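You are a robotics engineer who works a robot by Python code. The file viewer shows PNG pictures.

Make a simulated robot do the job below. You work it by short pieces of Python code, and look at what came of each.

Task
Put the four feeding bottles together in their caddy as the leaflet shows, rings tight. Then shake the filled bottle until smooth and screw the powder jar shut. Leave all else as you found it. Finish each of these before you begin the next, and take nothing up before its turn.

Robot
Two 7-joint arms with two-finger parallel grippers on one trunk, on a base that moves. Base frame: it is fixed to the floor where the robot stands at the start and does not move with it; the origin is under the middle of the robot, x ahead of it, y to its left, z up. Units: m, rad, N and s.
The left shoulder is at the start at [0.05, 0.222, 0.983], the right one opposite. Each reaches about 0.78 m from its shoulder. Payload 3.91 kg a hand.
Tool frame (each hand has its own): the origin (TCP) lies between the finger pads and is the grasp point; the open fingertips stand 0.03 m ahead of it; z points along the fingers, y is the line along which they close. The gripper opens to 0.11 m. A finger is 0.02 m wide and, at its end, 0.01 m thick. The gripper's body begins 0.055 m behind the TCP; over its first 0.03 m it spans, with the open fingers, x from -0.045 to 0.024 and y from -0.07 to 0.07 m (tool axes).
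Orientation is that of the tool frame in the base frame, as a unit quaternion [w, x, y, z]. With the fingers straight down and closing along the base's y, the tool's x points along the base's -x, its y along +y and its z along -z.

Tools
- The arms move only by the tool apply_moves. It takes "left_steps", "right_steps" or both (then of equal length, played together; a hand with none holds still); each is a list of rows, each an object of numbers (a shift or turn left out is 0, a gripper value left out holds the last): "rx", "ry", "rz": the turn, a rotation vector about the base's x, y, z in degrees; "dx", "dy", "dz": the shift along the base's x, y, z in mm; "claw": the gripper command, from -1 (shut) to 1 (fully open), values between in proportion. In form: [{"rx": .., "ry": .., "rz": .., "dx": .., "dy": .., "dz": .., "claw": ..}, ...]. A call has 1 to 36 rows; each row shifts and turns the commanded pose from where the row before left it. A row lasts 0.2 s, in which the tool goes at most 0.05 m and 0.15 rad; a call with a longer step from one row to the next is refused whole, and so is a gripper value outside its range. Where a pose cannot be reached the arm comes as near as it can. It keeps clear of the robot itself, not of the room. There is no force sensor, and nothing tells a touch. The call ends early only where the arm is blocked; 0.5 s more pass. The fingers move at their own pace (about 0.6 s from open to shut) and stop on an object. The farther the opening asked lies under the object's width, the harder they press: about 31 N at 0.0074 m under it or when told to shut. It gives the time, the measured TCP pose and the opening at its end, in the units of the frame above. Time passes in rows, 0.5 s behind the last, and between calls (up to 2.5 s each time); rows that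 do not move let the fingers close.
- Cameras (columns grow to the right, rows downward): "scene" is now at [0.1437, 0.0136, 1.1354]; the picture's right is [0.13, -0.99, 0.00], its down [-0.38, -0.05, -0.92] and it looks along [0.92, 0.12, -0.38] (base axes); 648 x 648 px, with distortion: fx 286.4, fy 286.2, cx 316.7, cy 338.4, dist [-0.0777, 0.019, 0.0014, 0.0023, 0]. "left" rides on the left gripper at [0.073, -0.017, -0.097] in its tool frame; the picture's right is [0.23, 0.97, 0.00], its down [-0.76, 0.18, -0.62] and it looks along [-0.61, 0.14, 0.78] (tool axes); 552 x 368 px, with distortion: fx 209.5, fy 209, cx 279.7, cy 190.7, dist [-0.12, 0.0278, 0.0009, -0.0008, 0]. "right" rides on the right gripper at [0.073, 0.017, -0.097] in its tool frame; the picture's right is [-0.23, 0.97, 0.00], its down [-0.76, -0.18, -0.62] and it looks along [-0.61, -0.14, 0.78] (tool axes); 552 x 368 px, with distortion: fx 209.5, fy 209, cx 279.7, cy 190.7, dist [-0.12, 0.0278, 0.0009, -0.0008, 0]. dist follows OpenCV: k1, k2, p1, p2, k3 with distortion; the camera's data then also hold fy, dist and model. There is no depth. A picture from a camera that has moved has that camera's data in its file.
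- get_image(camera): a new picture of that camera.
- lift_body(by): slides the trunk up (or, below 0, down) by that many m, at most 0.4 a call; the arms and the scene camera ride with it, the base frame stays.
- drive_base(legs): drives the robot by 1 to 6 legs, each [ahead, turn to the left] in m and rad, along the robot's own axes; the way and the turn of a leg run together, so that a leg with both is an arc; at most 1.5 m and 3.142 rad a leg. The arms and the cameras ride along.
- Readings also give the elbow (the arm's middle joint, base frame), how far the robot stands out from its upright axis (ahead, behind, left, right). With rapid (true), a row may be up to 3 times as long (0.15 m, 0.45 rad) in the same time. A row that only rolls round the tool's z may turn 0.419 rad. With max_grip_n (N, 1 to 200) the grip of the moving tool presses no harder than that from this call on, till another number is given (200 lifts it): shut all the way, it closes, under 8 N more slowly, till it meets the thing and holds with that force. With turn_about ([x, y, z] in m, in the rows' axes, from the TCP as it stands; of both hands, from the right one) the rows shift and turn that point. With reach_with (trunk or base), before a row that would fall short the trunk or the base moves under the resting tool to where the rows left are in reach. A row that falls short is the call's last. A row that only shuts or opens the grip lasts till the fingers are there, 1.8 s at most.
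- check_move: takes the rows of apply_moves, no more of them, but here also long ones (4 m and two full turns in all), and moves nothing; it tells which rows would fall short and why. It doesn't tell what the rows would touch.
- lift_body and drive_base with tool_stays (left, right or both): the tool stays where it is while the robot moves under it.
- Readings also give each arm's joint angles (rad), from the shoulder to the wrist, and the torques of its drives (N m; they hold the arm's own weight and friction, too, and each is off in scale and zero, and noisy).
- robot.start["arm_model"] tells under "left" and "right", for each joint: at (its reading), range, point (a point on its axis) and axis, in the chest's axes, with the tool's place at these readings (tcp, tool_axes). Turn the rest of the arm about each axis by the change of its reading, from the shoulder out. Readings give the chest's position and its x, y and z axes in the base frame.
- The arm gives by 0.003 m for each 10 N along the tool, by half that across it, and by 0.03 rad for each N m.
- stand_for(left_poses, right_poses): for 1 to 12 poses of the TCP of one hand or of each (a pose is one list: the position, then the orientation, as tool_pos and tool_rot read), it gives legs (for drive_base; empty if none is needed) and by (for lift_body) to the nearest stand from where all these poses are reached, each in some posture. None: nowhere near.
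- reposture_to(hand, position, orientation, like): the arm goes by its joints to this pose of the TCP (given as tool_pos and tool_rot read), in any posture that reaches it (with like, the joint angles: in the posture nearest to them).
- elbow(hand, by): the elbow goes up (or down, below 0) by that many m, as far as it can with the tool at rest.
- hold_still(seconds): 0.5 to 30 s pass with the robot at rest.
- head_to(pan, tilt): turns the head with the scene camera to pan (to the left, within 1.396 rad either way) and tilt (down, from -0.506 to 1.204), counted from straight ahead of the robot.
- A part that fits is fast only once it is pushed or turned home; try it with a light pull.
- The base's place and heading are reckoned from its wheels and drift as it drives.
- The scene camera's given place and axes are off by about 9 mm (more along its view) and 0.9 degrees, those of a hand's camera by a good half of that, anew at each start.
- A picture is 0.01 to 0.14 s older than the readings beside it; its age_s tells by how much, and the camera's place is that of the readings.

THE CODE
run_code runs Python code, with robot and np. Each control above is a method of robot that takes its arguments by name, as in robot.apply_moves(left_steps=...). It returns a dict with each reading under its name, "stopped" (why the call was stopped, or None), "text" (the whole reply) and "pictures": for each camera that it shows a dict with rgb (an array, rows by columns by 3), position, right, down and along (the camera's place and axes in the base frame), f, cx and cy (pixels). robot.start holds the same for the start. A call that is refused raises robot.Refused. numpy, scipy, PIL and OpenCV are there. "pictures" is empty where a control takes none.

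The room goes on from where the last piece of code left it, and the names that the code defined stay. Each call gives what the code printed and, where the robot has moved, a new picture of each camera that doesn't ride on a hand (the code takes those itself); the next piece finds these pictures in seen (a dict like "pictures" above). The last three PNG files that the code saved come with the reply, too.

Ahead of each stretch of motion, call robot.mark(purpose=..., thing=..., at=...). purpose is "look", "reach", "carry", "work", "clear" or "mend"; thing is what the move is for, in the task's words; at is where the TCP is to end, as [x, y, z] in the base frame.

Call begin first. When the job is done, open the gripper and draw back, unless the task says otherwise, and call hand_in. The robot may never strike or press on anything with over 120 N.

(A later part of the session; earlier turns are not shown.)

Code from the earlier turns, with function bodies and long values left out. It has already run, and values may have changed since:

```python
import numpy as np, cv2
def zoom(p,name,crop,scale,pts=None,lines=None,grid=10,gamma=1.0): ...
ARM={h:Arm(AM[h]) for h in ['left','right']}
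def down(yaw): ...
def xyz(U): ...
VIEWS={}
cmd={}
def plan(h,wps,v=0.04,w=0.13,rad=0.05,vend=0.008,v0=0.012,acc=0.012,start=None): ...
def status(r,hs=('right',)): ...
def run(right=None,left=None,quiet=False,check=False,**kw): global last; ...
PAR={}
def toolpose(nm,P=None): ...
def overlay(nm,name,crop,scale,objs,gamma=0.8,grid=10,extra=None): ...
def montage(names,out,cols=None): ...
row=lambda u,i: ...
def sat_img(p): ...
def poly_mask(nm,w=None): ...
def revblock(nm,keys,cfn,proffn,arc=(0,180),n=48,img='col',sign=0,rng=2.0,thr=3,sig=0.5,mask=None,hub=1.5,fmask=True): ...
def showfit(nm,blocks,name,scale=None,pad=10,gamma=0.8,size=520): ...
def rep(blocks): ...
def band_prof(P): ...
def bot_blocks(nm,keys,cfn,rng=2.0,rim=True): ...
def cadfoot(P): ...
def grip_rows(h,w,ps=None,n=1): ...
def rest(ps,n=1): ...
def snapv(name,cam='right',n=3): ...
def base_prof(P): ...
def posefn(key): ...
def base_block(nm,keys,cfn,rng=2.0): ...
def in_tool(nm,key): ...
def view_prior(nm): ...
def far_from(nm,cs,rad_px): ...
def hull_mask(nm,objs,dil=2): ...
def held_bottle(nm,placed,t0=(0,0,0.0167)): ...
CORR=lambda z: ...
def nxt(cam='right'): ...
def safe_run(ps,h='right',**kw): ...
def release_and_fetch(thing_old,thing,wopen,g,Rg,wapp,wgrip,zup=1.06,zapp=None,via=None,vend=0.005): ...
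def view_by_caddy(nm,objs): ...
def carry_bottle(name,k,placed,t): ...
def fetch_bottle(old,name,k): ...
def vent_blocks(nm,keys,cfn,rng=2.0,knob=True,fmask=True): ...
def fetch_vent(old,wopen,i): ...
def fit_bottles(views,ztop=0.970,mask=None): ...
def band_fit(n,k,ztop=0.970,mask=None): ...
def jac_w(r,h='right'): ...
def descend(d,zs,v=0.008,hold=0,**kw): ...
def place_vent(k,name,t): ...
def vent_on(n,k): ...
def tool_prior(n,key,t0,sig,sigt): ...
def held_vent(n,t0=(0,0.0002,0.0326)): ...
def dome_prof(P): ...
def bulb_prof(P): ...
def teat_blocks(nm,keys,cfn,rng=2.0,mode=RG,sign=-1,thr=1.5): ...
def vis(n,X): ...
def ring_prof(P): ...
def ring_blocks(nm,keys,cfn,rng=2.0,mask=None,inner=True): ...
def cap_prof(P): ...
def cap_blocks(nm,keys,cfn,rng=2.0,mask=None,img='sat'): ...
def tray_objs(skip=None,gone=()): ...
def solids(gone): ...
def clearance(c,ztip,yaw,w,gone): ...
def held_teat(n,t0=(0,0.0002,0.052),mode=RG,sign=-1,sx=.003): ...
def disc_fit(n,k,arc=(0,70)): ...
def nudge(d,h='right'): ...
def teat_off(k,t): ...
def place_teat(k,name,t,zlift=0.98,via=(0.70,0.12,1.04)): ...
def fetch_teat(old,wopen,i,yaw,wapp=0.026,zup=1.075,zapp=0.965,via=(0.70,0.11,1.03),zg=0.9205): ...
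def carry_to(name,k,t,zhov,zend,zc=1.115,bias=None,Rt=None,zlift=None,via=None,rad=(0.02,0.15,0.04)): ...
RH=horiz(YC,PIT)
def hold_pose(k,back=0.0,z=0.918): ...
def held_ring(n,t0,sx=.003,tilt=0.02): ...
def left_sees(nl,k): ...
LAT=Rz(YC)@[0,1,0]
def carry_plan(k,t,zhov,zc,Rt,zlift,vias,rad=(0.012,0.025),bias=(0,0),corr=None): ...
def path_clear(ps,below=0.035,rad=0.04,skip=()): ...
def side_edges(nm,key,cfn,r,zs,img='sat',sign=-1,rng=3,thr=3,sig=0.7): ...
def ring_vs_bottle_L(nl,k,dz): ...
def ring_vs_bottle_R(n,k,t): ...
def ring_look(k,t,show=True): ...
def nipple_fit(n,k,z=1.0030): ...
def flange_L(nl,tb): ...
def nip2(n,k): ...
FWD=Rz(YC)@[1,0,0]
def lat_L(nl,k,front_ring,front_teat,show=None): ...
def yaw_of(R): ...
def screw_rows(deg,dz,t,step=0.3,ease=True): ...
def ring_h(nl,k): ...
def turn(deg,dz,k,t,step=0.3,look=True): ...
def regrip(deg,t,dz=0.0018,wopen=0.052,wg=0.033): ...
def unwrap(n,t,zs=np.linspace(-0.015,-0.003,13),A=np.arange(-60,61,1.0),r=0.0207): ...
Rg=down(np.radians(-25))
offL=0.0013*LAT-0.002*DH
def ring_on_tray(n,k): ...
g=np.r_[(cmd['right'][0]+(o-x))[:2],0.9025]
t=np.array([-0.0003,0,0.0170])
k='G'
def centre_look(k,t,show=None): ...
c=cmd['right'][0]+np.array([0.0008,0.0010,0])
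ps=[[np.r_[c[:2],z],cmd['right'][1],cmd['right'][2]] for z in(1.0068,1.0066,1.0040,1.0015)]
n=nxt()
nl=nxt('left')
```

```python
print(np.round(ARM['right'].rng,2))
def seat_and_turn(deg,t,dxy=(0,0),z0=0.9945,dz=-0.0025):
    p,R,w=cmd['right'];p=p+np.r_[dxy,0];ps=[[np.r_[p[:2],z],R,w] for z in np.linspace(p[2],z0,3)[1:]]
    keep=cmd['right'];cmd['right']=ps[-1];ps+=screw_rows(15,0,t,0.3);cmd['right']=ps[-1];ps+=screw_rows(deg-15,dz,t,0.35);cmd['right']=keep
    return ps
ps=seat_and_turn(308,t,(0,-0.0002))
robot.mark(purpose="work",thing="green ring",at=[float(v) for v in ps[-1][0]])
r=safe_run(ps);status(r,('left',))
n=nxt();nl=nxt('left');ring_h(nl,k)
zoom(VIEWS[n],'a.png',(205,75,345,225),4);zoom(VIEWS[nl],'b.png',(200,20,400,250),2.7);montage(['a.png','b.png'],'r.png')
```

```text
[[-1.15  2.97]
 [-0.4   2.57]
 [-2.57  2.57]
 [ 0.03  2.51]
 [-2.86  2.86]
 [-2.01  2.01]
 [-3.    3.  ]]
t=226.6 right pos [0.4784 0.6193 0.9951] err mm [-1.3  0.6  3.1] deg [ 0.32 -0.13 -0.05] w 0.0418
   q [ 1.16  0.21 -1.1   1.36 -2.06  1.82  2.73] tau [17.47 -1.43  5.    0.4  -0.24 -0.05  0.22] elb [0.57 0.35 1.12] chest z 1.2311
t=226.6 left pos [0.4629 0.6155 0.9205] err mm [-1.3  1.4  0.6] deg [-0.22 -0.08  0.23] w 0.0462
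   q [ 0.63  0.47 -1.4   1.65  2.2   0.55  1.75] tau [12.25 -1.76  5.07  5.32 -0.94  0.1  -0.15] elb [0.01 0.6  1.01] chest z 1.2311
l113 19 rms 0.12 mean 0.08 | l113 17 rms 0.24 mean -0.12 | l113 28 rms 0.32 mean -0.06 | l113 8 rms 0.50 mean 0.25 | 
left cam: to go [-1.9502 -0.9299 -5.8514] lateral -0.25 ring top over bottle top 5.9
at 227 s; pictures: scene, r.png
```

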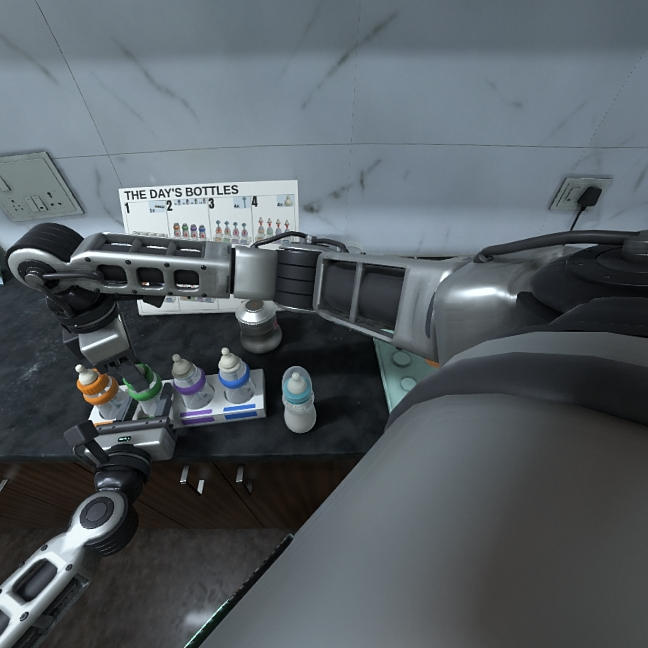

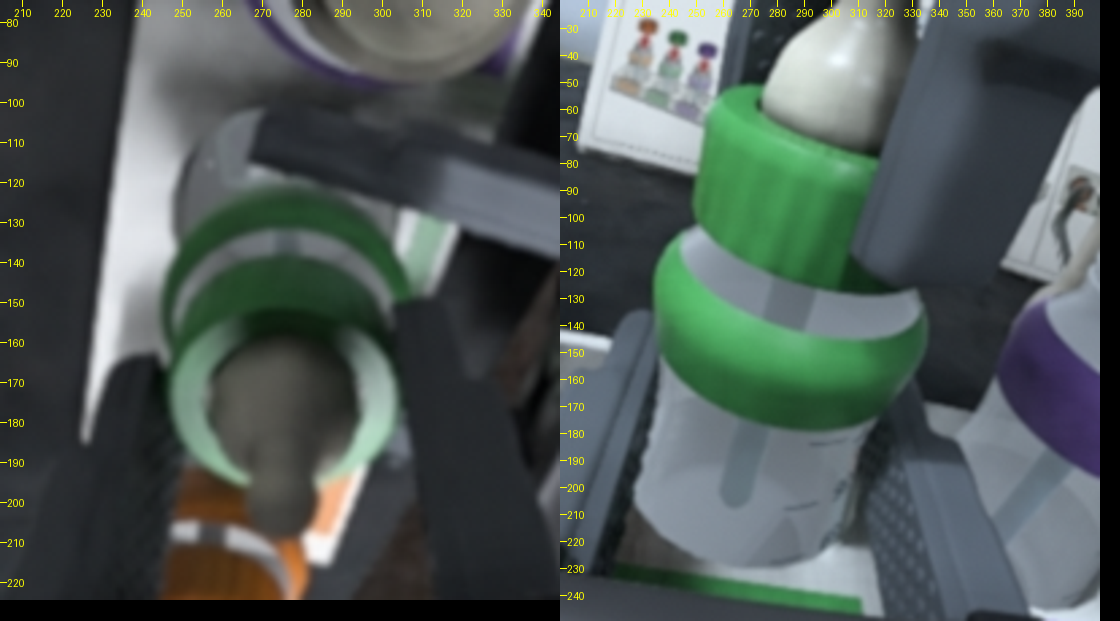

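```python
def tighten(back,deg,t,dz=-0.0018,slow=40):
    ps=regrip(back,t,dz=0.0018);keep=cmd['right'];cmd['right']=ps[-1]
    ps+=screw_rows(deg-slow,dz,t,0.35);cmd['right']=ps[-1];ps+=screw_rows(slow,0,t,0.18);cmd['right']=keep
    return ps
nl0=nl
ps=tighten(205,165,t);print(len(ps))
r=safe_run(ps);status(r,('left',))
n=nxt();nl=nxt('left');ring_h(nl,k)
zoom(VIEWS[n],'a.png',(205,75,345,225),4);zoom(VIEWS[nl],'b.png',(200,20,400,250),2.7);zoom(VIEWS[nl0],'c.png',(200,20,400,250),2.7);montage(['a.png','c.png','b.png'],'r.png')
```

```text
23
t=232.0 right pos [0.4791 0.6178 0.9909] err mm [-0.7 -1.1 -1.1] deg [0.35 0.1  2.17] w 0.0416
   q [ 1.21  0.24 -1.21  1.36 -1.97  1.74  2.03] tau [19.46  0.1   5.89 -0.69 -0.49  0.34  1.63] elb [0.58 0.35 1.14] chest z 1.2348
t=232.0 left pos [0.464  0.6152 0.9201] err mm [-0.2  1.1  0.2] deg [-0.03  0.09 -1.6 ] w 0.0462
   q [ 0.64  0.47 -1.4   1.64  2.18  0.51  1.78] tau [11.41  0.    5.95  3.85 -0.5   1.58  0.14] elb [0.01 0.6  1.01] chest z 1.2348
l115 19 rms 0.17 mean 0.11 | l115 17 rms 0.33 mean -0.15 | l115 38 rms 0.54 mean -0.04 | l115 16 rms 0.87 mean 0.19 | 
left cam: to go [-3.5301 -1.2483 -3.6934] lateral -0.03 ring top over bottle top 3.7
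at 232 s; pictures: scene, r.png
```

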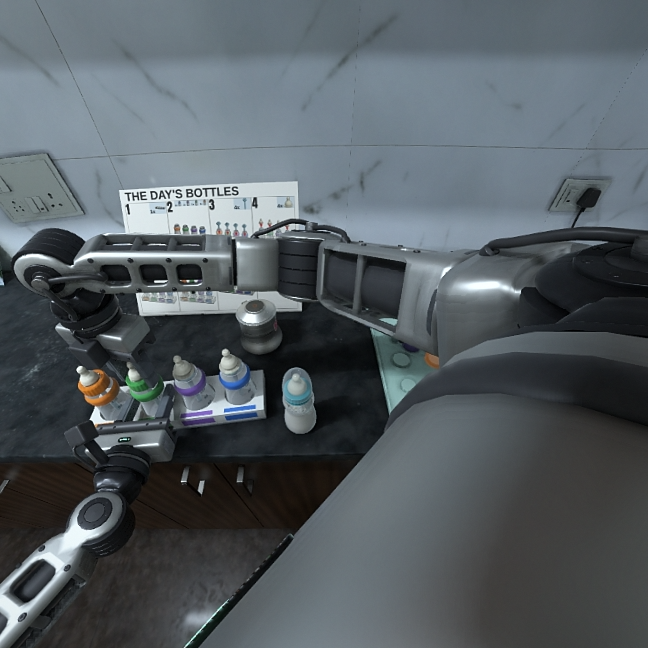

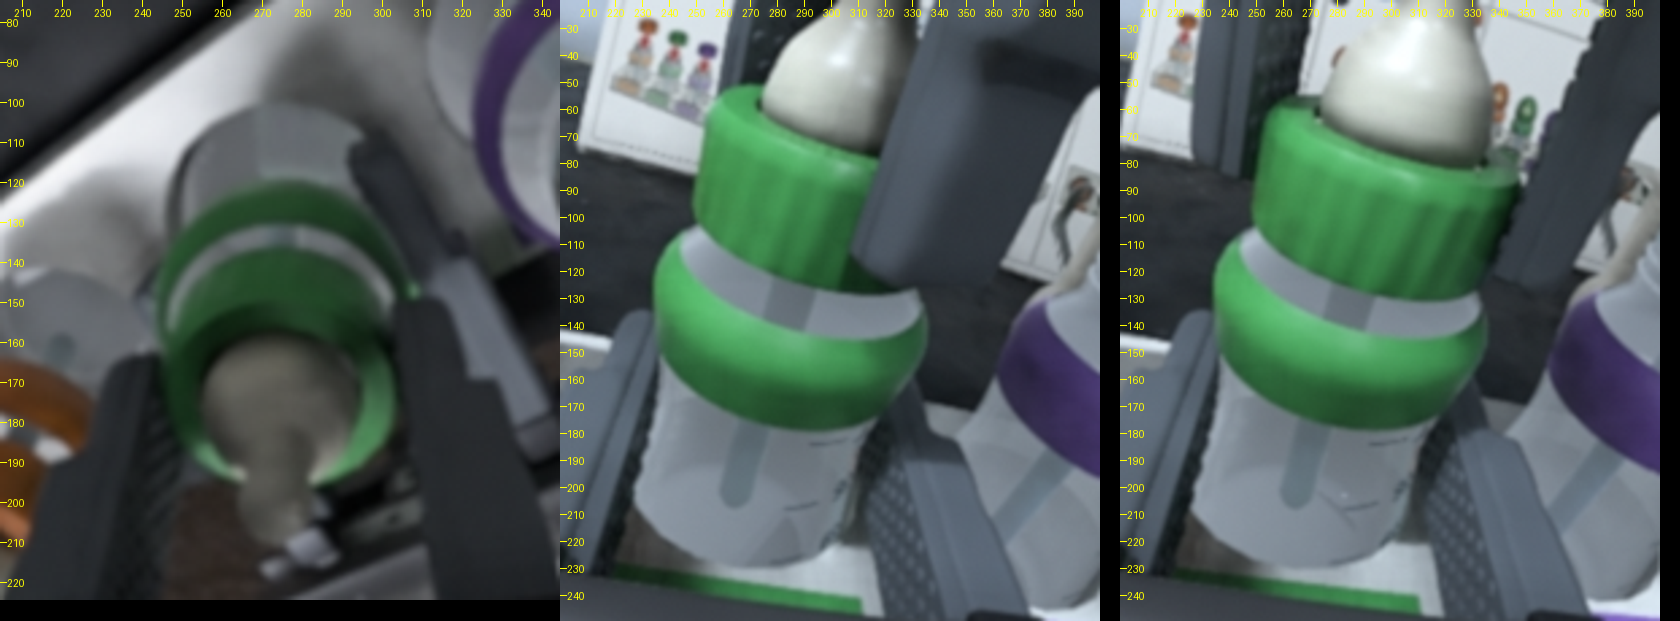

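```python
gone=['RO','RG','T1','T2','T3','T4']
for y in range(-130,60,10):
    print(y,[(round(d*1000,1),nm) for d,nm in [clearance(PAR['RP'],0.8725,np.radians(y),w,gone+['RP']) for w in(0.052,0.056)]],[(round(d*1000,1),nm) for d,nm in [clearance(PAR['RB'],0.8725,np.radians(y),w,gone+['RP','RB']) for w in(0.050,0.054)]])
```

```text
-130 [(np.float64(-6.3), 'Q2'), (np.float64(-6.3), 'Q2')] [(np.float64(-17.0), 'CO'), (np.float64(-19.0), 'CO')]
-120 [(np.float64(0.9), 'Q2'), (np.float64(0.9), 'Q2')] [(np.float64(-17.9), 'CO'), (np.float64(-19.9), 'CO')]
-110 [(np.float64(5.4), 'D3'), (np.float64(3.4), 'D3')] [(np.float64(-14.9), 'CO'), (np.float64(-16.0), 'CO')]
-100 [(np.float64(4.3), 'D3'), (np.float64(2.4), 'D3')] [(np.float64(-10.1), 'CO'), (np.float64(-10.4), 'CO')]
-90 [(np.float64(5.8), 'D3'), (np.float64(4.3), 'D3')] [(np.float64(-4.1), 'CO'), (np.float64(-4.1), 'CO')]
-80 [(np.float64(8.6), 'CO'), (np.float64(8.2), 'CO')] [(np.float64(1.4), 'CO'), (np.float64(1.4), 'CO')]
-70 [(np.float64(3.4), 'CO'), (np.float64(2.4), 'CO')] [(np.float64(1.6), 'CB'), (np.float64(1.6), 'CB')]
-60 [(np.float64(-1.8), 'CO'), (np.float64(-3.2), 'CO')] [(np.float64(-4.4), 'CB'), (np.float64(-4.6), 'CB')]
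-50 [(np.float64(-4.0), 'CO'), (np.float64(-5.9), 'CO')] [(np.float64(-9.7), 'CB'), (np.float64(-10.6), 'CB')]
-40 [(np.float64(-2.9), 'CO'), (np.float64(-4.9), 'CO')] [(np.float64(-14.6), 'CB'), (np.float64(-16.0), 'CB')]
-30 [(np.float64(-7.2), 'Q1'), (np.float64(-7.2), 'Q1')] [(np.float64(-14.4), 'CB'), (np.float64(-16.4), 'CB')]
-20 [(np.float64(-8.2), 'Q1'), (np.float64(-8.2), 'Q1')] [(np.float64(-14.0), 'CB'), (np.float64(-16.0), 'CB')]
-10 [(np.float64(-8.2), 'Q1'), (np.float64(-8.2), 'Q1')] [(np.float64(-15.1), 'CB'), (np.float64(-17.1), 'CB')]
0 [(np.float64(-8.2), 'Q1'), (np.float64(-8.2), 'Q1')] [(np.float64(-12.2), 'CB'), (np.float64(-12.8), 'CB')]
10 [(np.float64(-3.1), 'Q1'), (np.float64(-3.1), 'Q1')] [(np.float64(-7.1), 'CB'), (np.float64(-7.7), 'CB')]
20 [(np.float64(-7.4), 'Q2'), (np.float64(-7.7), 'Q2')] [(np.float64(-11.6), 'CO'), (np.float64(-12.2), 'CO')]
30 [(np.float64(-6.3), 'Q2'), (np.float64(-8.2), 'Q2')] [(np.float64(-16.7), 'CO'), (np.float64(-17.1), 'CO')]
40 [(np.float64(-6.5), 'Q2'), (np.float64(-8.2), 'Q2')] [(np.float64(-17.5), 'CO'), (np.float64(-19.5), 'CO')]
50 [(np.float64(-6.3), 'Q2'), (np.float64(-6.3), 'Q2')] [(np.float64(-17.0), 'CO'), (np.float64(-19.0), 'CO')]
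at 232 s; pictures: none, as the robot has not moved
```

```python
def next_ring(kold,k,yaw,w,name_old,name,go=True,zh=0.96):
    global Rg,g
    Rg=down(np.radians(yaw));g=np.r_[PAR['R'+k],0.9025];c=cmd['right'][0]
    y0=np.degrees(yaw_of(cmd['right'][1]));y0=y0-360 if y0>90 else y0
    psR=grip_rows('right',0.054);Y=lambda f:down(np.radians(y0+(yaw-y0)*f))
    pp=plan('right',[(np.r_[c[:2],1.075],None,0.054),(CORR(1.075),Y(0.55),w),(xyz([0.72,0.11,0.99]),Y(0.85),w),(np.r_[g[:2],zh],Rg,w)],v=0.045,rad=[0.025,0.15,0.1],start=psR[-1])
    psR=psR+pp
    l0=[[cmd['left'][0],cmd['left'][1],0.036],[cmd['left'][0],cmd['left'][1],0.061]]
    psL=l0+plan('left',[(hold_pose(kold,0.05)+offL,RH,0.061),(hold_pose(k,0.05)+offL,RH,0.061)],v=0.025,rad=[0.008],start=l0[-1])
    print(len(psR),len(psL),path_clear(psR,below=0.03,skip=('B'+kold,)))
    r=run(right=psR,left=psL,check=True)
    if 'every row' not in r['text'] or not go: return
    robot.mark(purpose="clear",thing=name_old+" ring and bottle",at=[float(c[0]),float(c[1]),1.075])
    r=run(right=psR[:1]*2,left=psL[:2],quiet=True)
    robot.mark(purpose="reach",thing=name+" ring",at=[float(v) for v in g])
    r=run(right=psR[1:],left=psL[2:])
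    n=nxt();nl=nxt('left');a,B2=left_sees(nl,k)
    overlay(n,'a.png',(176,60,376,260),3,[(np.r_[PAR['R'+k],0.8853],[(0.0208,0),(0.0208,-0.017)])])
    zoom(VIEWS[nl],'b.png',(120,0,440,320),1.9);montage(['a.png','b.png'],'r.png');return n,nl
n,nl=next_ring('G','P',-84,0.054,'green','purple');k='P'
o,Bk=ring_on_tray(n,'P')
```

```text
22 9 {'BP': 12, 'BO': 15, 'CO': 15, 'Q1': 18, 'Q2': 18}
22 rows: every row is in reach
t=237.7 right pos [0.7254 0.1551 0.9592] err mm [-2.4 -0.  -0.8] deg [-0.25  0.07  0.32] w 0.0536
   q [ 1.07  1.89 -1.49  1.98 -1.59  1.15 -0.6 ] tau [ 5.37  5.84  6.98 -1.01 -0.19  0.2   0.18] elb [ 0.58 -0.06  1.27] chest z 1.2298
t=237.7 left pos [0.4422 0.5299 0.9259] err mm [-0.1  2.1 -0. ] deg [-0.08 -0.07 -0.12] w 0.0612
   q [ 0.53  0.45 -1.48  1.86  2.22  0.76  1.58] tau [ 8.22 -1.32  3.73  4.61 -0.77 -0.03  0.01] elb [-0.    0.58  0.99] chest z 1.2298
l117 21 rms 0.16 mean 0.08 | l117 26 rms 0.68 mean 0.03 | 
bottle axis in left tool [-0.0021  0.0003  0.0617] vs map [-3.0793  1.0056]
r116 52 rms 0.49 mean 0.33 | r116 72 rms 0.16 mean -0.07 | 
ring vs map [ 0.5178 -0.1987 -0.401 ] tool seen vs read [ 0.9097  0.4347 -0.2195]
at 238 s; pictures: scene, r.png
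```

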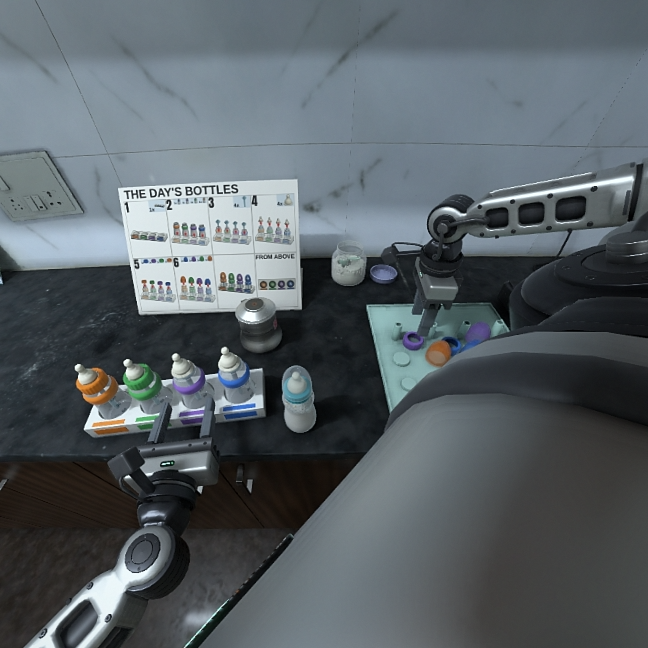

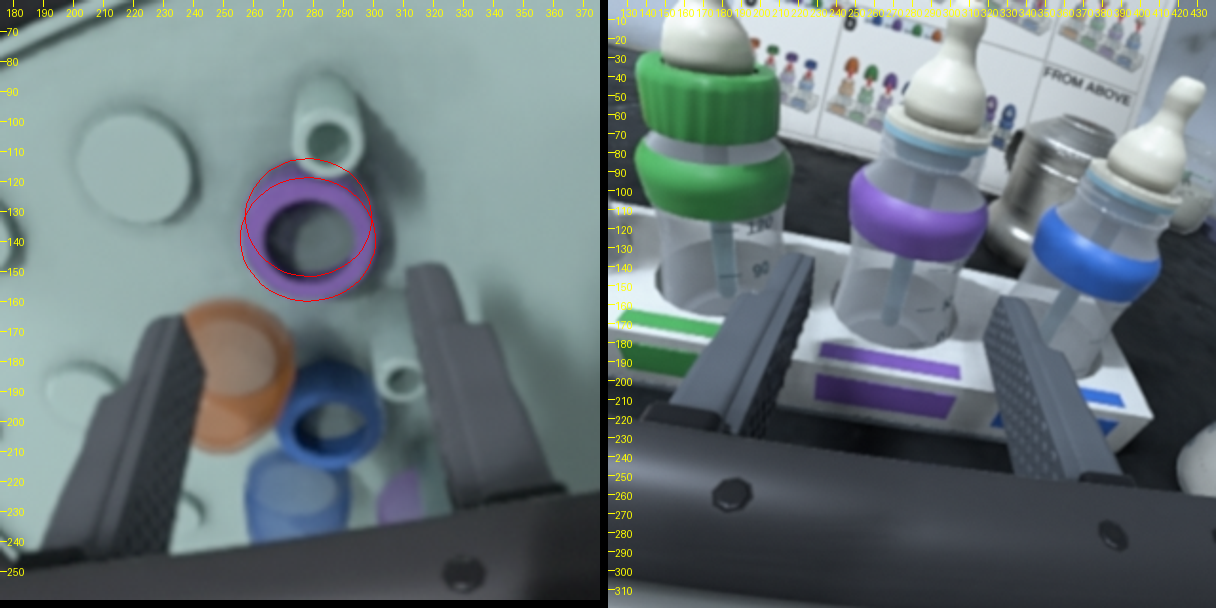

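```python
def grip_ring(k,name,n,o,f=0.5,w=None):
    global g
    x,R=toolpose(n);g=np.r_[(cmd['right'][0]+f*(o-x))[:2],0.9025];hp=hold_pose(k)+offL
    psR=plan('right',[(g,Rg,w or cmd['right'][2])],v=0.03,vend=0.005);psL=plan('left',[(hp,RH,0.061)],v=0.025,vend=0.005)
    m=max(len(psR),len(psL));psR=rest(psR,m-len(psR)+1);psL=rest(psL,m-len(psL)+1)
    psR+=grip_rows('right',0.033,psR);psL+=grip_rows('left',0.036,psL)
    r=run(right=psR,left=psL,check=True);assert 'every row' in r['text']
    robot.mark(purpose="reach",thing=f"{name} ring (left hand holds the {name} bottle)",at=[float(v) for v in g])
    r=run(right=psR,left=psL)
    n=nxt();nl=nxt('left')
    t,Bk=held_ring(n,[0.0,0,0.017],tilt=0.005);a,B2=left_sees(nl,k)
    showfit(n,Bk,'a.png');zoom(VIEWS[nl],'b.png',(180,0,400,240),2.2);montage(['a.png','b.png'],'r.png');return t
t=grip_ring('P','purple',n,o)
```

```text
7 rows: every row is in reach
t=239.4 right pos [0.728  0.155  0.9009] err mm [-0.8  0.2 -1.6] deg [-0.57  0.05  0.16] w 0.0423
   q [ 0.99  1.79 -1.6   1.9  -1.65  0.97 -0.57] tau [ 6.54  5.99  6.21 -0.91 -0.04  0.15  0.12] elb [ 0.6  -0.05  1.26] chest z 1.2326
t=239.4 left pos [0.4885 0.545  0.9197] err mm [-0.8  1.  -0.2] deg [-0.08 -0.07 -0.12] w 0.0463
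   q [ 0.59  0.32 -1.45  1.67  2.24  0.7   1.62] tau [ 9.95 -2.37  4.06  4.78 -0.73 -0.04  0.02] elb [0.04 0.58 0.99] chest z 1.2326
r118 [ 0.7284  0.1539  0.8844 -0.0066 -0.004 ] (array([-0.0011, -0.0002,  0.017 ]), array([-0.0008, -0.0049, -1.    ]))
r118 38 rms 0.55 mean 0.16 | r118 67 rms 0.46 mean -0.14 | 
l119 21 rms 0.41 mean 0.17 | l119 17 rms 1.27 mean -0.47 | 
bottle axis in left tool [-0.0016 -0.0002  0.0137] vs map [-2.102   2.1283]
at 239 s; pictures: scene, r.png
```

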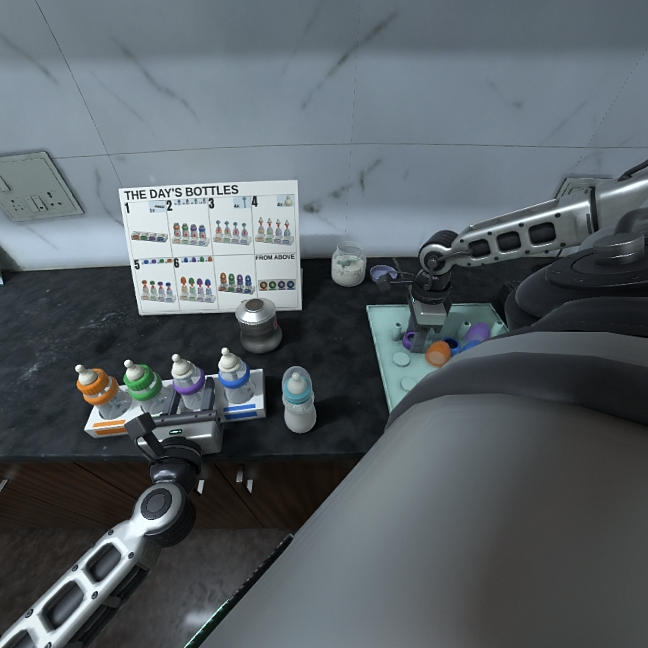

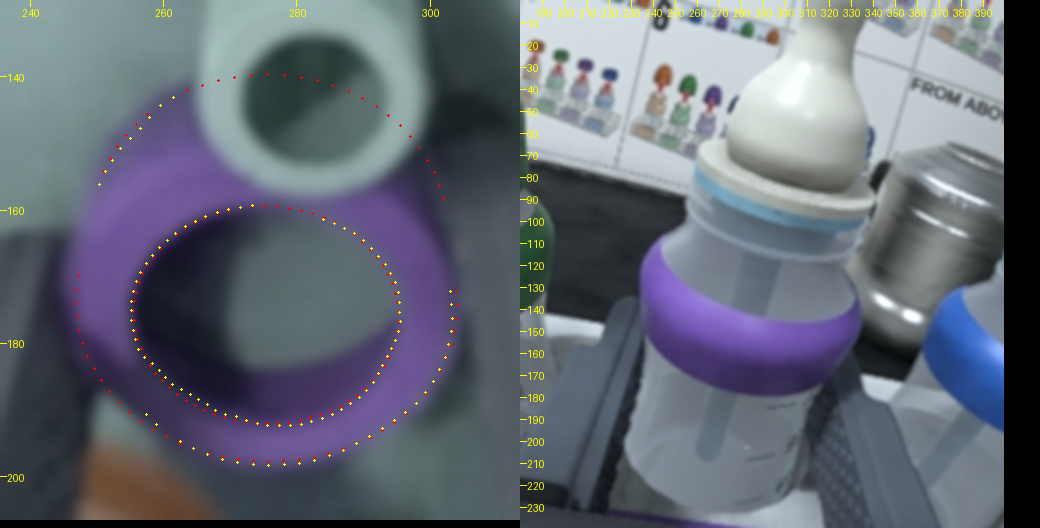

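```python
t=np.array([-0.0010,0,0.0168]);k='P';YS=np.radians(92)
ps=carry_plan(k,t,1.0125,1.08,down(YS),0.965,[(0.715,0.13,0.975)],corr=(0.68,0.27,1.075),bias=np.array([-0.0003,0.0008]))
print(len(ps),path_clear(ps[3:],skip=('BP',)))
for p in ps[:5]+ps[-7:]: print(p[0],round(np.degrees(yaw_of(p[1]))))
r=run(right=ps,check=True)
```

```text
31 {'Q1': -17, 'Q2': -6, 'CO': -3, 'BG': 13, 'BB': 14}
[0.7288 0.1548 0.9142] -84
[0.7288 0.1548 0.9375] -84
[0.7263 0.1602 0.9644] -83
[0.7189 0.1761 0.9667] -75
[0.7104 0.1944 0.9681] -68
[0.5268 0.5175 1.0789] 78
[0.5159 0.5321 1.079 ] 85
[0.5106 0.5394 1.0765] 91
[0.5045 0.5477 1.0557] 92
[0.5044 0.5477 1.0343] 92
[0.5044 0.5477 1.0199] 92
[0.5044 0.5477 1.0125] 92
31 rows: every row is in reach
at 239 s; pictures: scene
```

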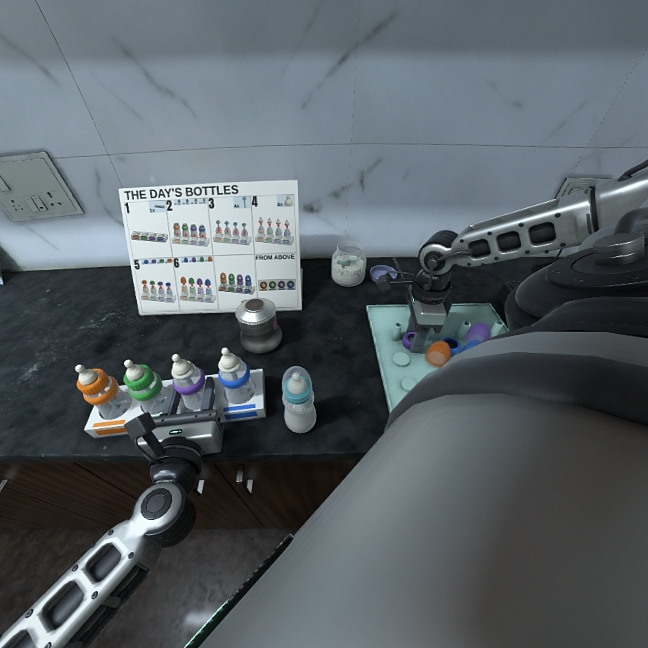

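```python
robot.mark(purpose="carry",thing="purple ring",at=[float(ps[-1][0][0]),float(ps[-1][0][1]),0.9975])
r=safe_run(ps)
d,e,n,nl=centre_look(k,t,show='fit.png')
```

```text
t=246.0 right pos [0.5036 0.546  1.0112] err mm [-0.8 -1.7 -1.3] deg [0.32 0.01 0.11] w 0.0423
   q [ 1.36  0.53 -1.4   1.71 -1.74  1.66 -2.62] tau [19.42  0.4   7.5  -0.22 -0.08  0.12  0.15] elb [0.64 0.29 1.18] chest z 1.2291
r120 55 rms 0.90 mean -0.61 | r120 64 rms 0.49 mean -0.31 | r120 20 rms 0.55 mean -0.37 | r120 23 rms 0.62 mean 0.42 | 
right cam: in hand [-0.8307 -0.3145 16.7454] to go [  0.176    1.6909 -24.5015] lat 1.54 bottle [0.5037 0.5485 0.9698]
l121 20 rms 0.22 mean 0.11 | l121 20 rms 0.36 mean -0.15 | l121 38 rms 0.38 mean 0.02 | l121 16 rms 0.09 mean -0.06 | 
left cam: to go [ -0.1627   2.3148 -24.1346] lateral 2.24 ring top over bottle top 24.1
joint to go [0.1236 2.3044]
r120 21 rms 0.32 mean 0.07 | 
teat-ring [-1.427   1.6071 10.4831] in tool [ -1.7216   1.382  -10.4709]
l121 20 rms 0.22 mean 0.11 | l121 20 rms 0.36 mean -0.15 | l121 38 rms 0.38 mean 0.02 | l121 16 rms 0.08 mean -0.06 | 
left cam: to go [ -0.1548   2.3162 -24.1376] lateral 2.24 ring top over bottle top 24.1
l121 50 rms 0.42 mean 0.07 | l121 10 rms 0.60 mean -0.40 | l121 12 rms 0.53 mean -0.22 | l121 34 rms 0.26 mean -0.04 | 
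ring [-2.2477 24.7982 21.0466] flange [-0.0347  4.3877 18.2811] gap 3.4 lateral ring->teat 2.21
>>> ring->bottle [0.12 2.3 ] ring->teat [-1.44  1.85]
at 246 s; pictures: scene, r.png, fit.png
```

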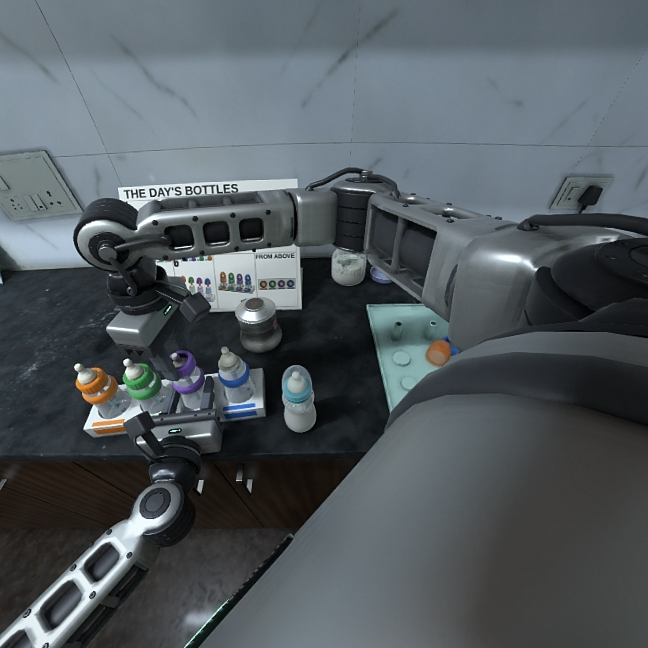

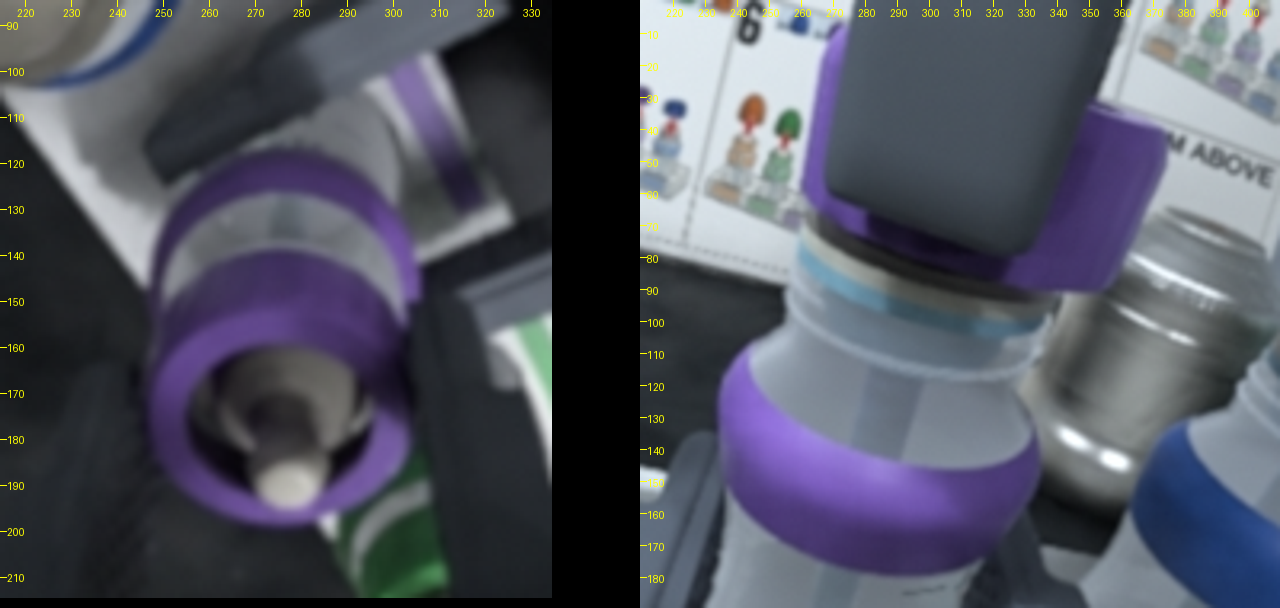

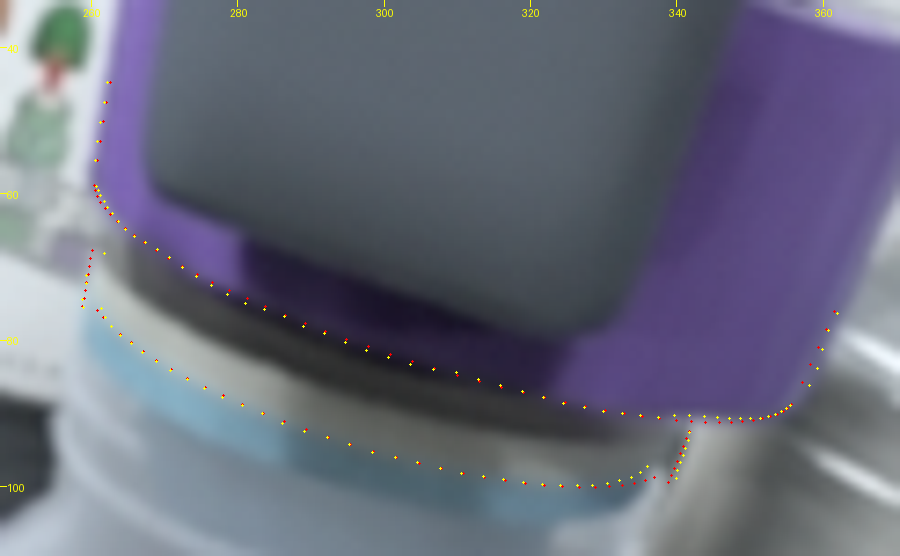

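```python
r=nudge([-0.0010,0.0019,-0.001])
d,e,n,nl=centre_look(k,t)
zoom(VIEWS[n],'z.png',(240,150,315,205),12,gamma=0.6,grid=5)
```

```text
t=246.7 right pos [0.5033 0.5504 1.0117] err mm [-0.1  0.8  0.2] deg [ 0.32  0.01 -0.06] w 0.0423
   q [ 1.36  0.52 -1.4   1.7  -1.74  1.66 -2.62] tau [20.15 -0.46  7.4  -0.51 -0.1   0.11  0.05] elb [0.64 0.3  1.18] chest z 1.2291
r122 56 rms 0.83 mean -0.56 | r122 71 rms 0.45 mean -0.25 | r122 19 rms 0.46 mean -0.31 | r122 22 rms 0.45 mean 0.30 | 
right cam: in hand [-0.8178 -0.2898 16.7429] to go [  1.7261  -0.4945 -24.6376] lat -1.03 bottle [0.5048 0.55   0.9698]
l123 20 rms 0.15 mean 0.08 | l123 19 rms 0.26 mean -0.13 | l123 38 rms 0.42 mean 0.09 | l123 16 rms 0.29 mean -0.19 | 
left cam: to go [  1.4809   0.1214 -23.9925] lateral -0.37 ring top over bottle top 24.0
joint to go [1.6776 0.086 ]
r122 26 rms 0.29 mean -0.00 | 
teat-ring [ 0.1584 -0.4967 10.3526] in tool [  0.4357  -0.1272 -10.3558]
l123 20 rms 0.15 mean 0.08 | l123 19 rms 0.26 mean -0.13 | l123 38 rms 0.42 mean 0.09 | l123 16 rms 0.29 mean -0.19 | 
left cam: to go [  1.4813   0.1215 -23.9926] lateral -0.37 ring top over bottle top 24.0
l123 50 rms 0.38 mean 0.09 | l123 10 rms 1.21 mean -0.81 | l123 10 rms 0.66 mean 0.13 | l123 34 rms 0.18 mean -0.01 | 
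ring [ 0.3772 24.5947 21.0106] flange [ 0.28    4.0079 17.4808] gap 3.6 lateral ring->teat -0.1
>>> ring->bottle [1.68 0.09] ring->teat [ 0.14 -0.05]
at 247 s; pictures: scene, r.png, z.png
```

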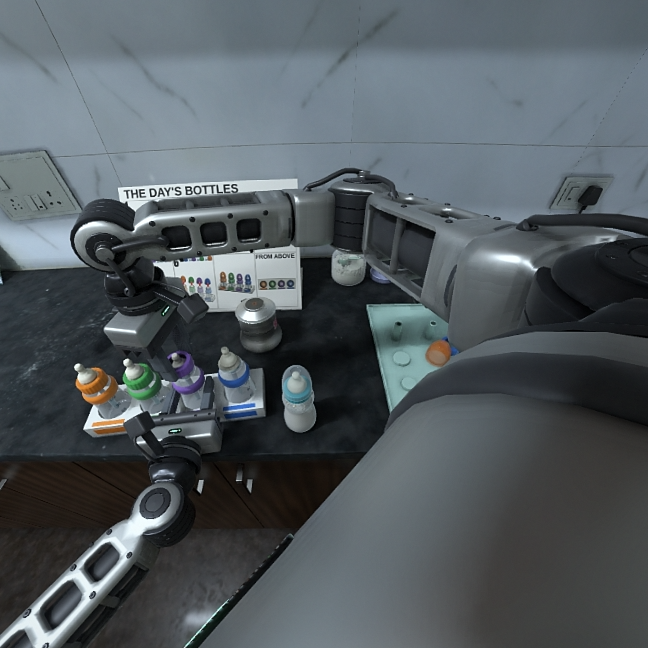

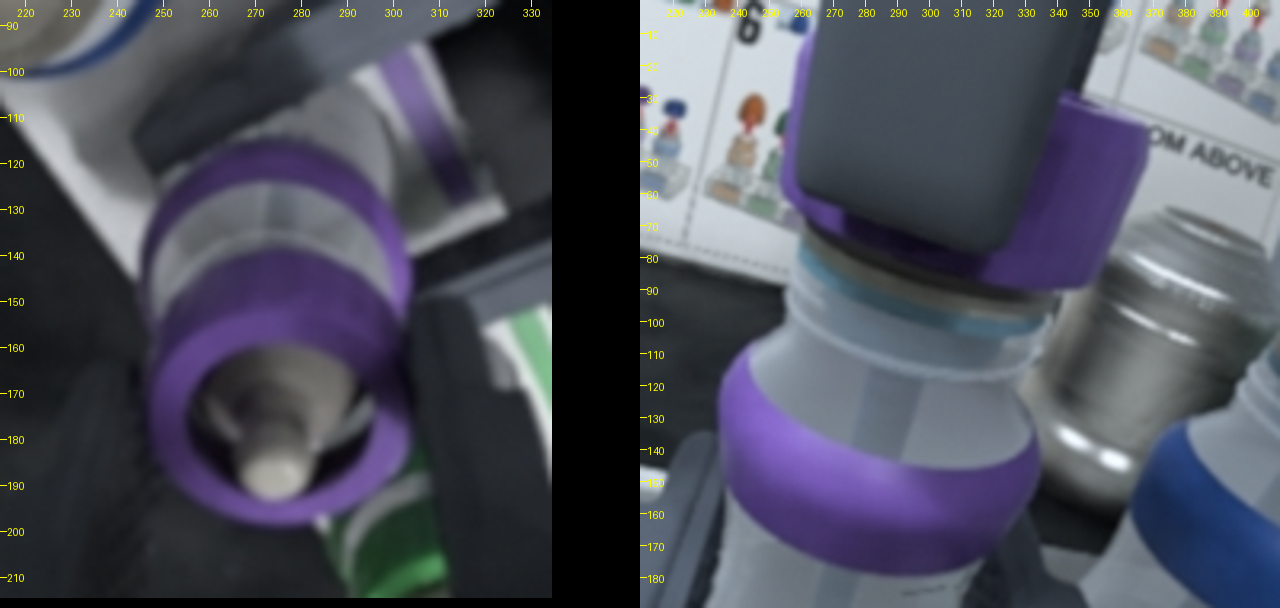

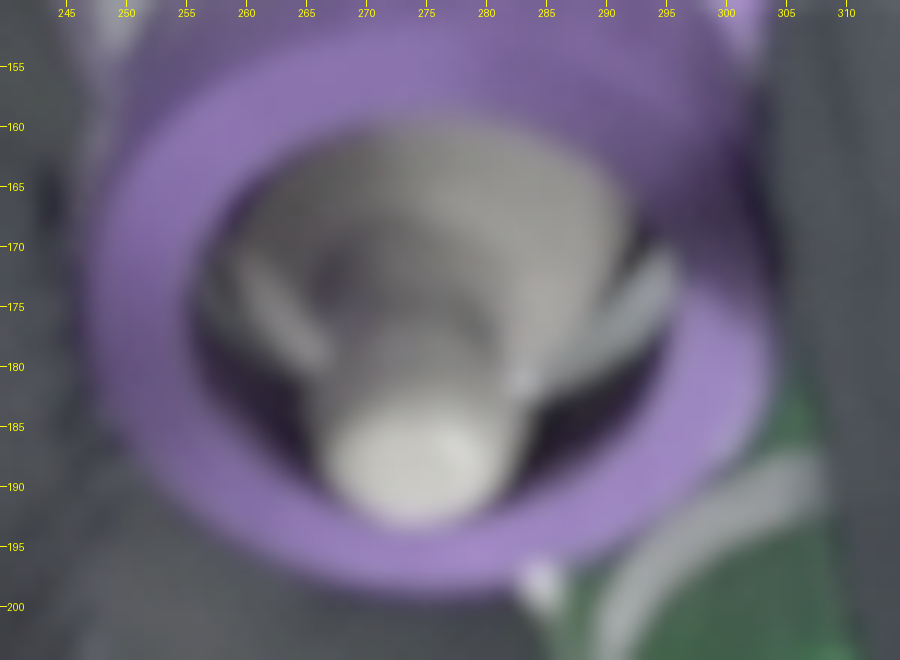

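```python
r=descend(np.array([0.0004,0.0]),[cmd['right'][0][2]-0.002,1.0066])
def low_look(k,t,h):
    n=nxt();nl=nxt('left')
    dL,b=ring_vs_bottle_L(nl,k,h);dR,t2,yv=ring_vs_bottle_R(n,k,t);q=nip2(n,k)
    d=np.linalg.solve(np.array([yv[:2],LAT[:2]]),[dR[:2]@yv[:2],dL@LAT]);print('>>> ring->bottle',(d*1000).round(2))
    zoom(VIEWS[n],'a.png',(215,85,335,215),4.6);zoom(VIEWS[nl],'b.png',(210,0,410,190),3.2);montage(['a.png','b.png'],'r.png');return d,n,nl
d,n,nl=low_look(k,t,0.019)
```

```text
t=247.5 right pos [0.5035 0.5487 1.0055] err mm [-0.3 -0.9 -1.1] deg [ 0.41 -0.07 -0.06] w 0.0423
   q [ 1.36  0.53 -1.4   1.7  -1.75  1.65 -2.62] tau [19.27  0.29  7.3  -0.28 -0.13  0.08  0.06] elb [0.64 0.29 1.18] chest z 1.2291
l125 20 rms 0.18 mean 0.10 | l125 20 rms 0.35 mean -0.12 | l125 27 rms 0.42 mean -0.06 | l125 16 rms 0.35 mean -0.04 | 
left cam: to go [  1.1442   0.638  -19.2547] lateral 0.23 ring top over bottle top 19.3
r124 52 rms 0.88 mean -0.60 | r124 62 rms 0.63 mean -0.30 | r124 19 rms 0.45 mean -0.31 | r124 19 rms 0.75 mean 0.51 | 
right cam: in hand [-0.7406 -0.316  16.7505] to go [  0.5383  -0.2332 -18.5368] lat -0.4 bottle [0.5042 0.5491 0.9698]
r124 21 rms 0.45 mean 0.03 | 
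teat-ring [-0.0289 -0.0852 16.4608] in tool [ -0.0306   0.0349 -16.461 ]
>>> ring->bottle [0.52 0.42]
at 247 s; pictures: scene, r.png
```

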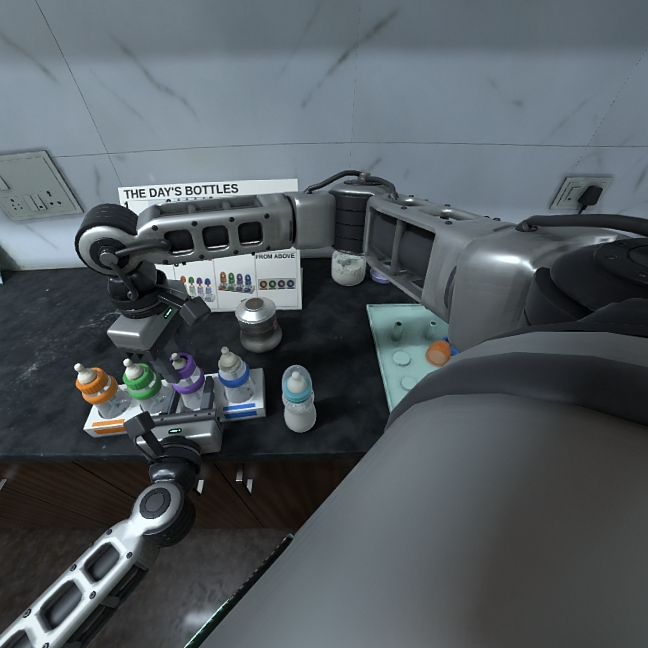

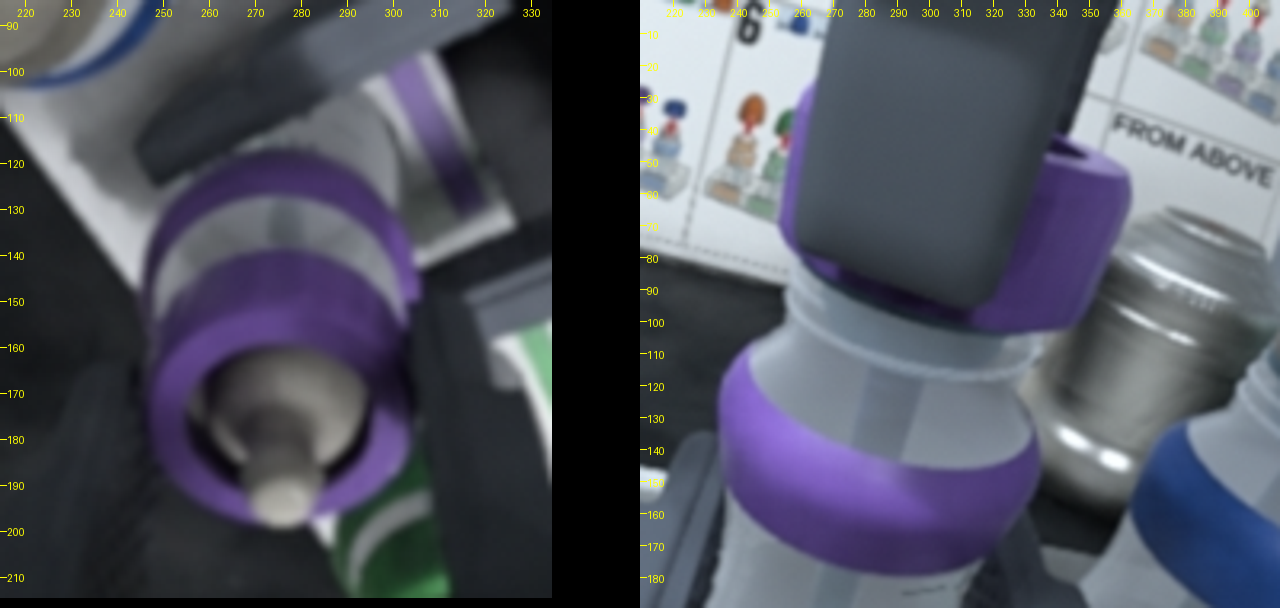

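```python
c=cmd['right'][0]+np.array([0.0006,0.0003,0])
ps=[[np.r_[c[:2],z],cmd['right'][1],cmd['right'][2]] for z in(1.0064,1.0040,1.0015)]
r=run(right=ps)
d,n,nl=low_look(k,t,0.014)
```

```text
t=248.4 right pos [0.5049 0.5493 1.002 ] err mm [ 0.5 -0.6  0.5] deg [ 0.32  0.01 -0.06] w 0.0423
   q [ 1.35  0.53 -1.41  1.69 -1.76  1.64 -2.63] tau [19.41  0.38  7.48 -0.15 -0.1   0.11  0.14] elb [0.64 0.29 1.17] chest z 1.2291
l127 20 rms 0.15 mean 0.04 | l127 20 rms 0.27 mean -0.09 | l127 22 rms 0.14 mean 0.01 | l127 16 rms 0.28 mean -0.01 | 
left cam: to go [  0.6398   0.7263 -14.9236] lateral 0.48 ring top over bottle top 14.9
r126 52 rms 0.66 mean -0.39 | r126 49 rms 0.61 mean 0.27 | r126 18 rms 0.51 mean -0.34 | r126 20 rms 0.82 mean 0.55 | 
right cam: in hand [-0.486  -0.2929 16.7783] to go [ -0.5772   0.1378 -14.3683] lat 0.32 bottle [0.5045 0.5491 0.9697]
r126 18 rms 0.15 mean 0.03 | 
teat-ring [-1.3521  0.4826 20.6868] in tool [ -0.6477   1.3641 -20.6815]
>>> ring->bottle [-0.58  0.31]
at 248 s; pictures: scene, r.png
```

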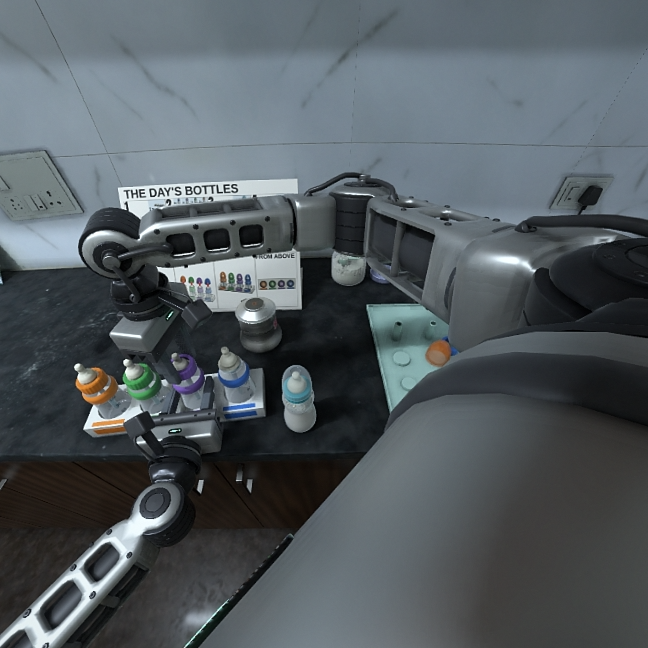

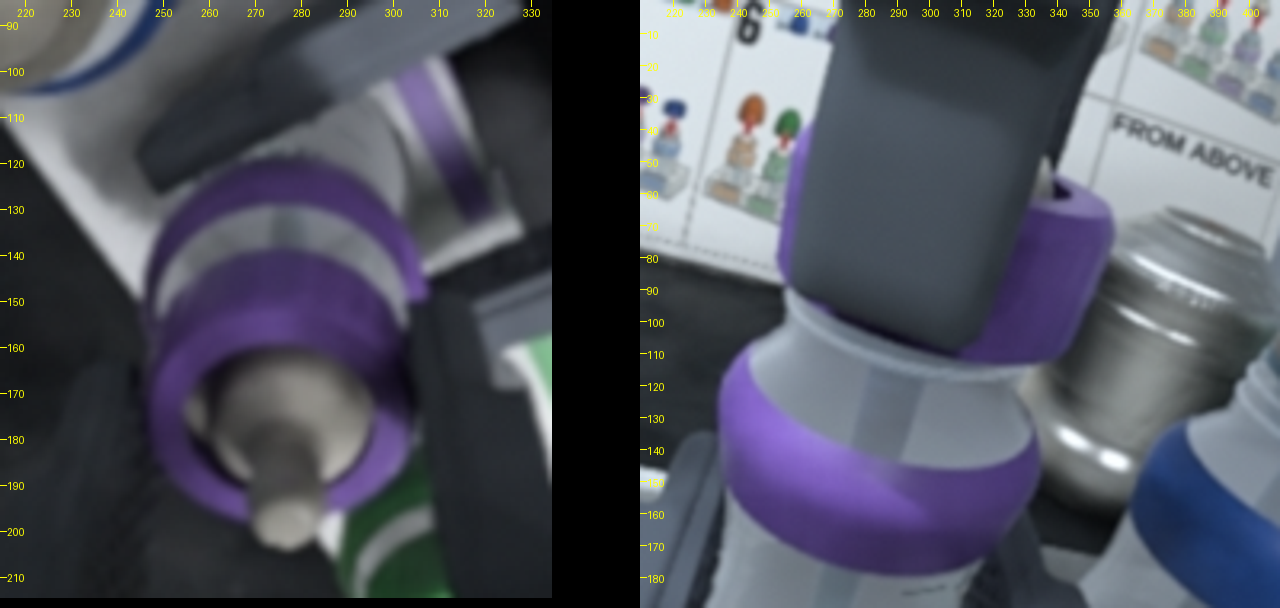

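```python
t=np.array([-0.0007,0,0.0168])
ps=seat_and_turn(312,t,(-0.0005,0.0002),z0=0.9942)
robot.mark(purpose="work",thing="purple ring",at=[float(v) for v in ps[-1][0]])
r=safe_run(ps);status(r,('left',))
n=nxt();nl=nxt('left');ring_h(nl,k)
zoom(VIEWS[n],'a.png',(205,75,345,225),4);zoom(VIEWS[nl],'b.png',(200,20,400,250),2.7);montage(['a.png','b.png'],'r.png')
```

```text
t=252.5 right pos [0.5037 0.5494 0.9939] err mm [-0.7 -1.   2.2] deg [0.25 0.03 0.12] w 0.0423
   q [ 1.12  0.47 -1.14  1.68 -1.96  1.81  2.75] tau [17.24 -0.95  5.93 -0.07 -0.29 -0.18  0.24] elb [0.62 0.29 1.12] chest z 1.234
t=252.5 left pos [0.4882 0.5451 0.9197] err mm [-1.1  1.1 -0.2] deg [-0.08 -0.07 -0.12] w 0.0465
   q [ 0.59  0.32 -1.45  1.66  2.23  0.69  1.62] tau [ 9.36 -3.18  3.38  5.65 -0.72 -0.61 -0.02] elb [0.04 0.57 0.99] chest z 1.234
l129 18 rms 0.12 mean 0.08 | l129 19 rms 0.32 mean -0.11 | l129 25 rms 0.31 mean -0.01 | l129 8 rms 0.40 mean 0.11 | 
left cam: to go [-0.3003 -0.332  -6.861 ] lateral -0.22 ring top over bottle top 6.9
at 252 s; pictures: scene, r.png
```

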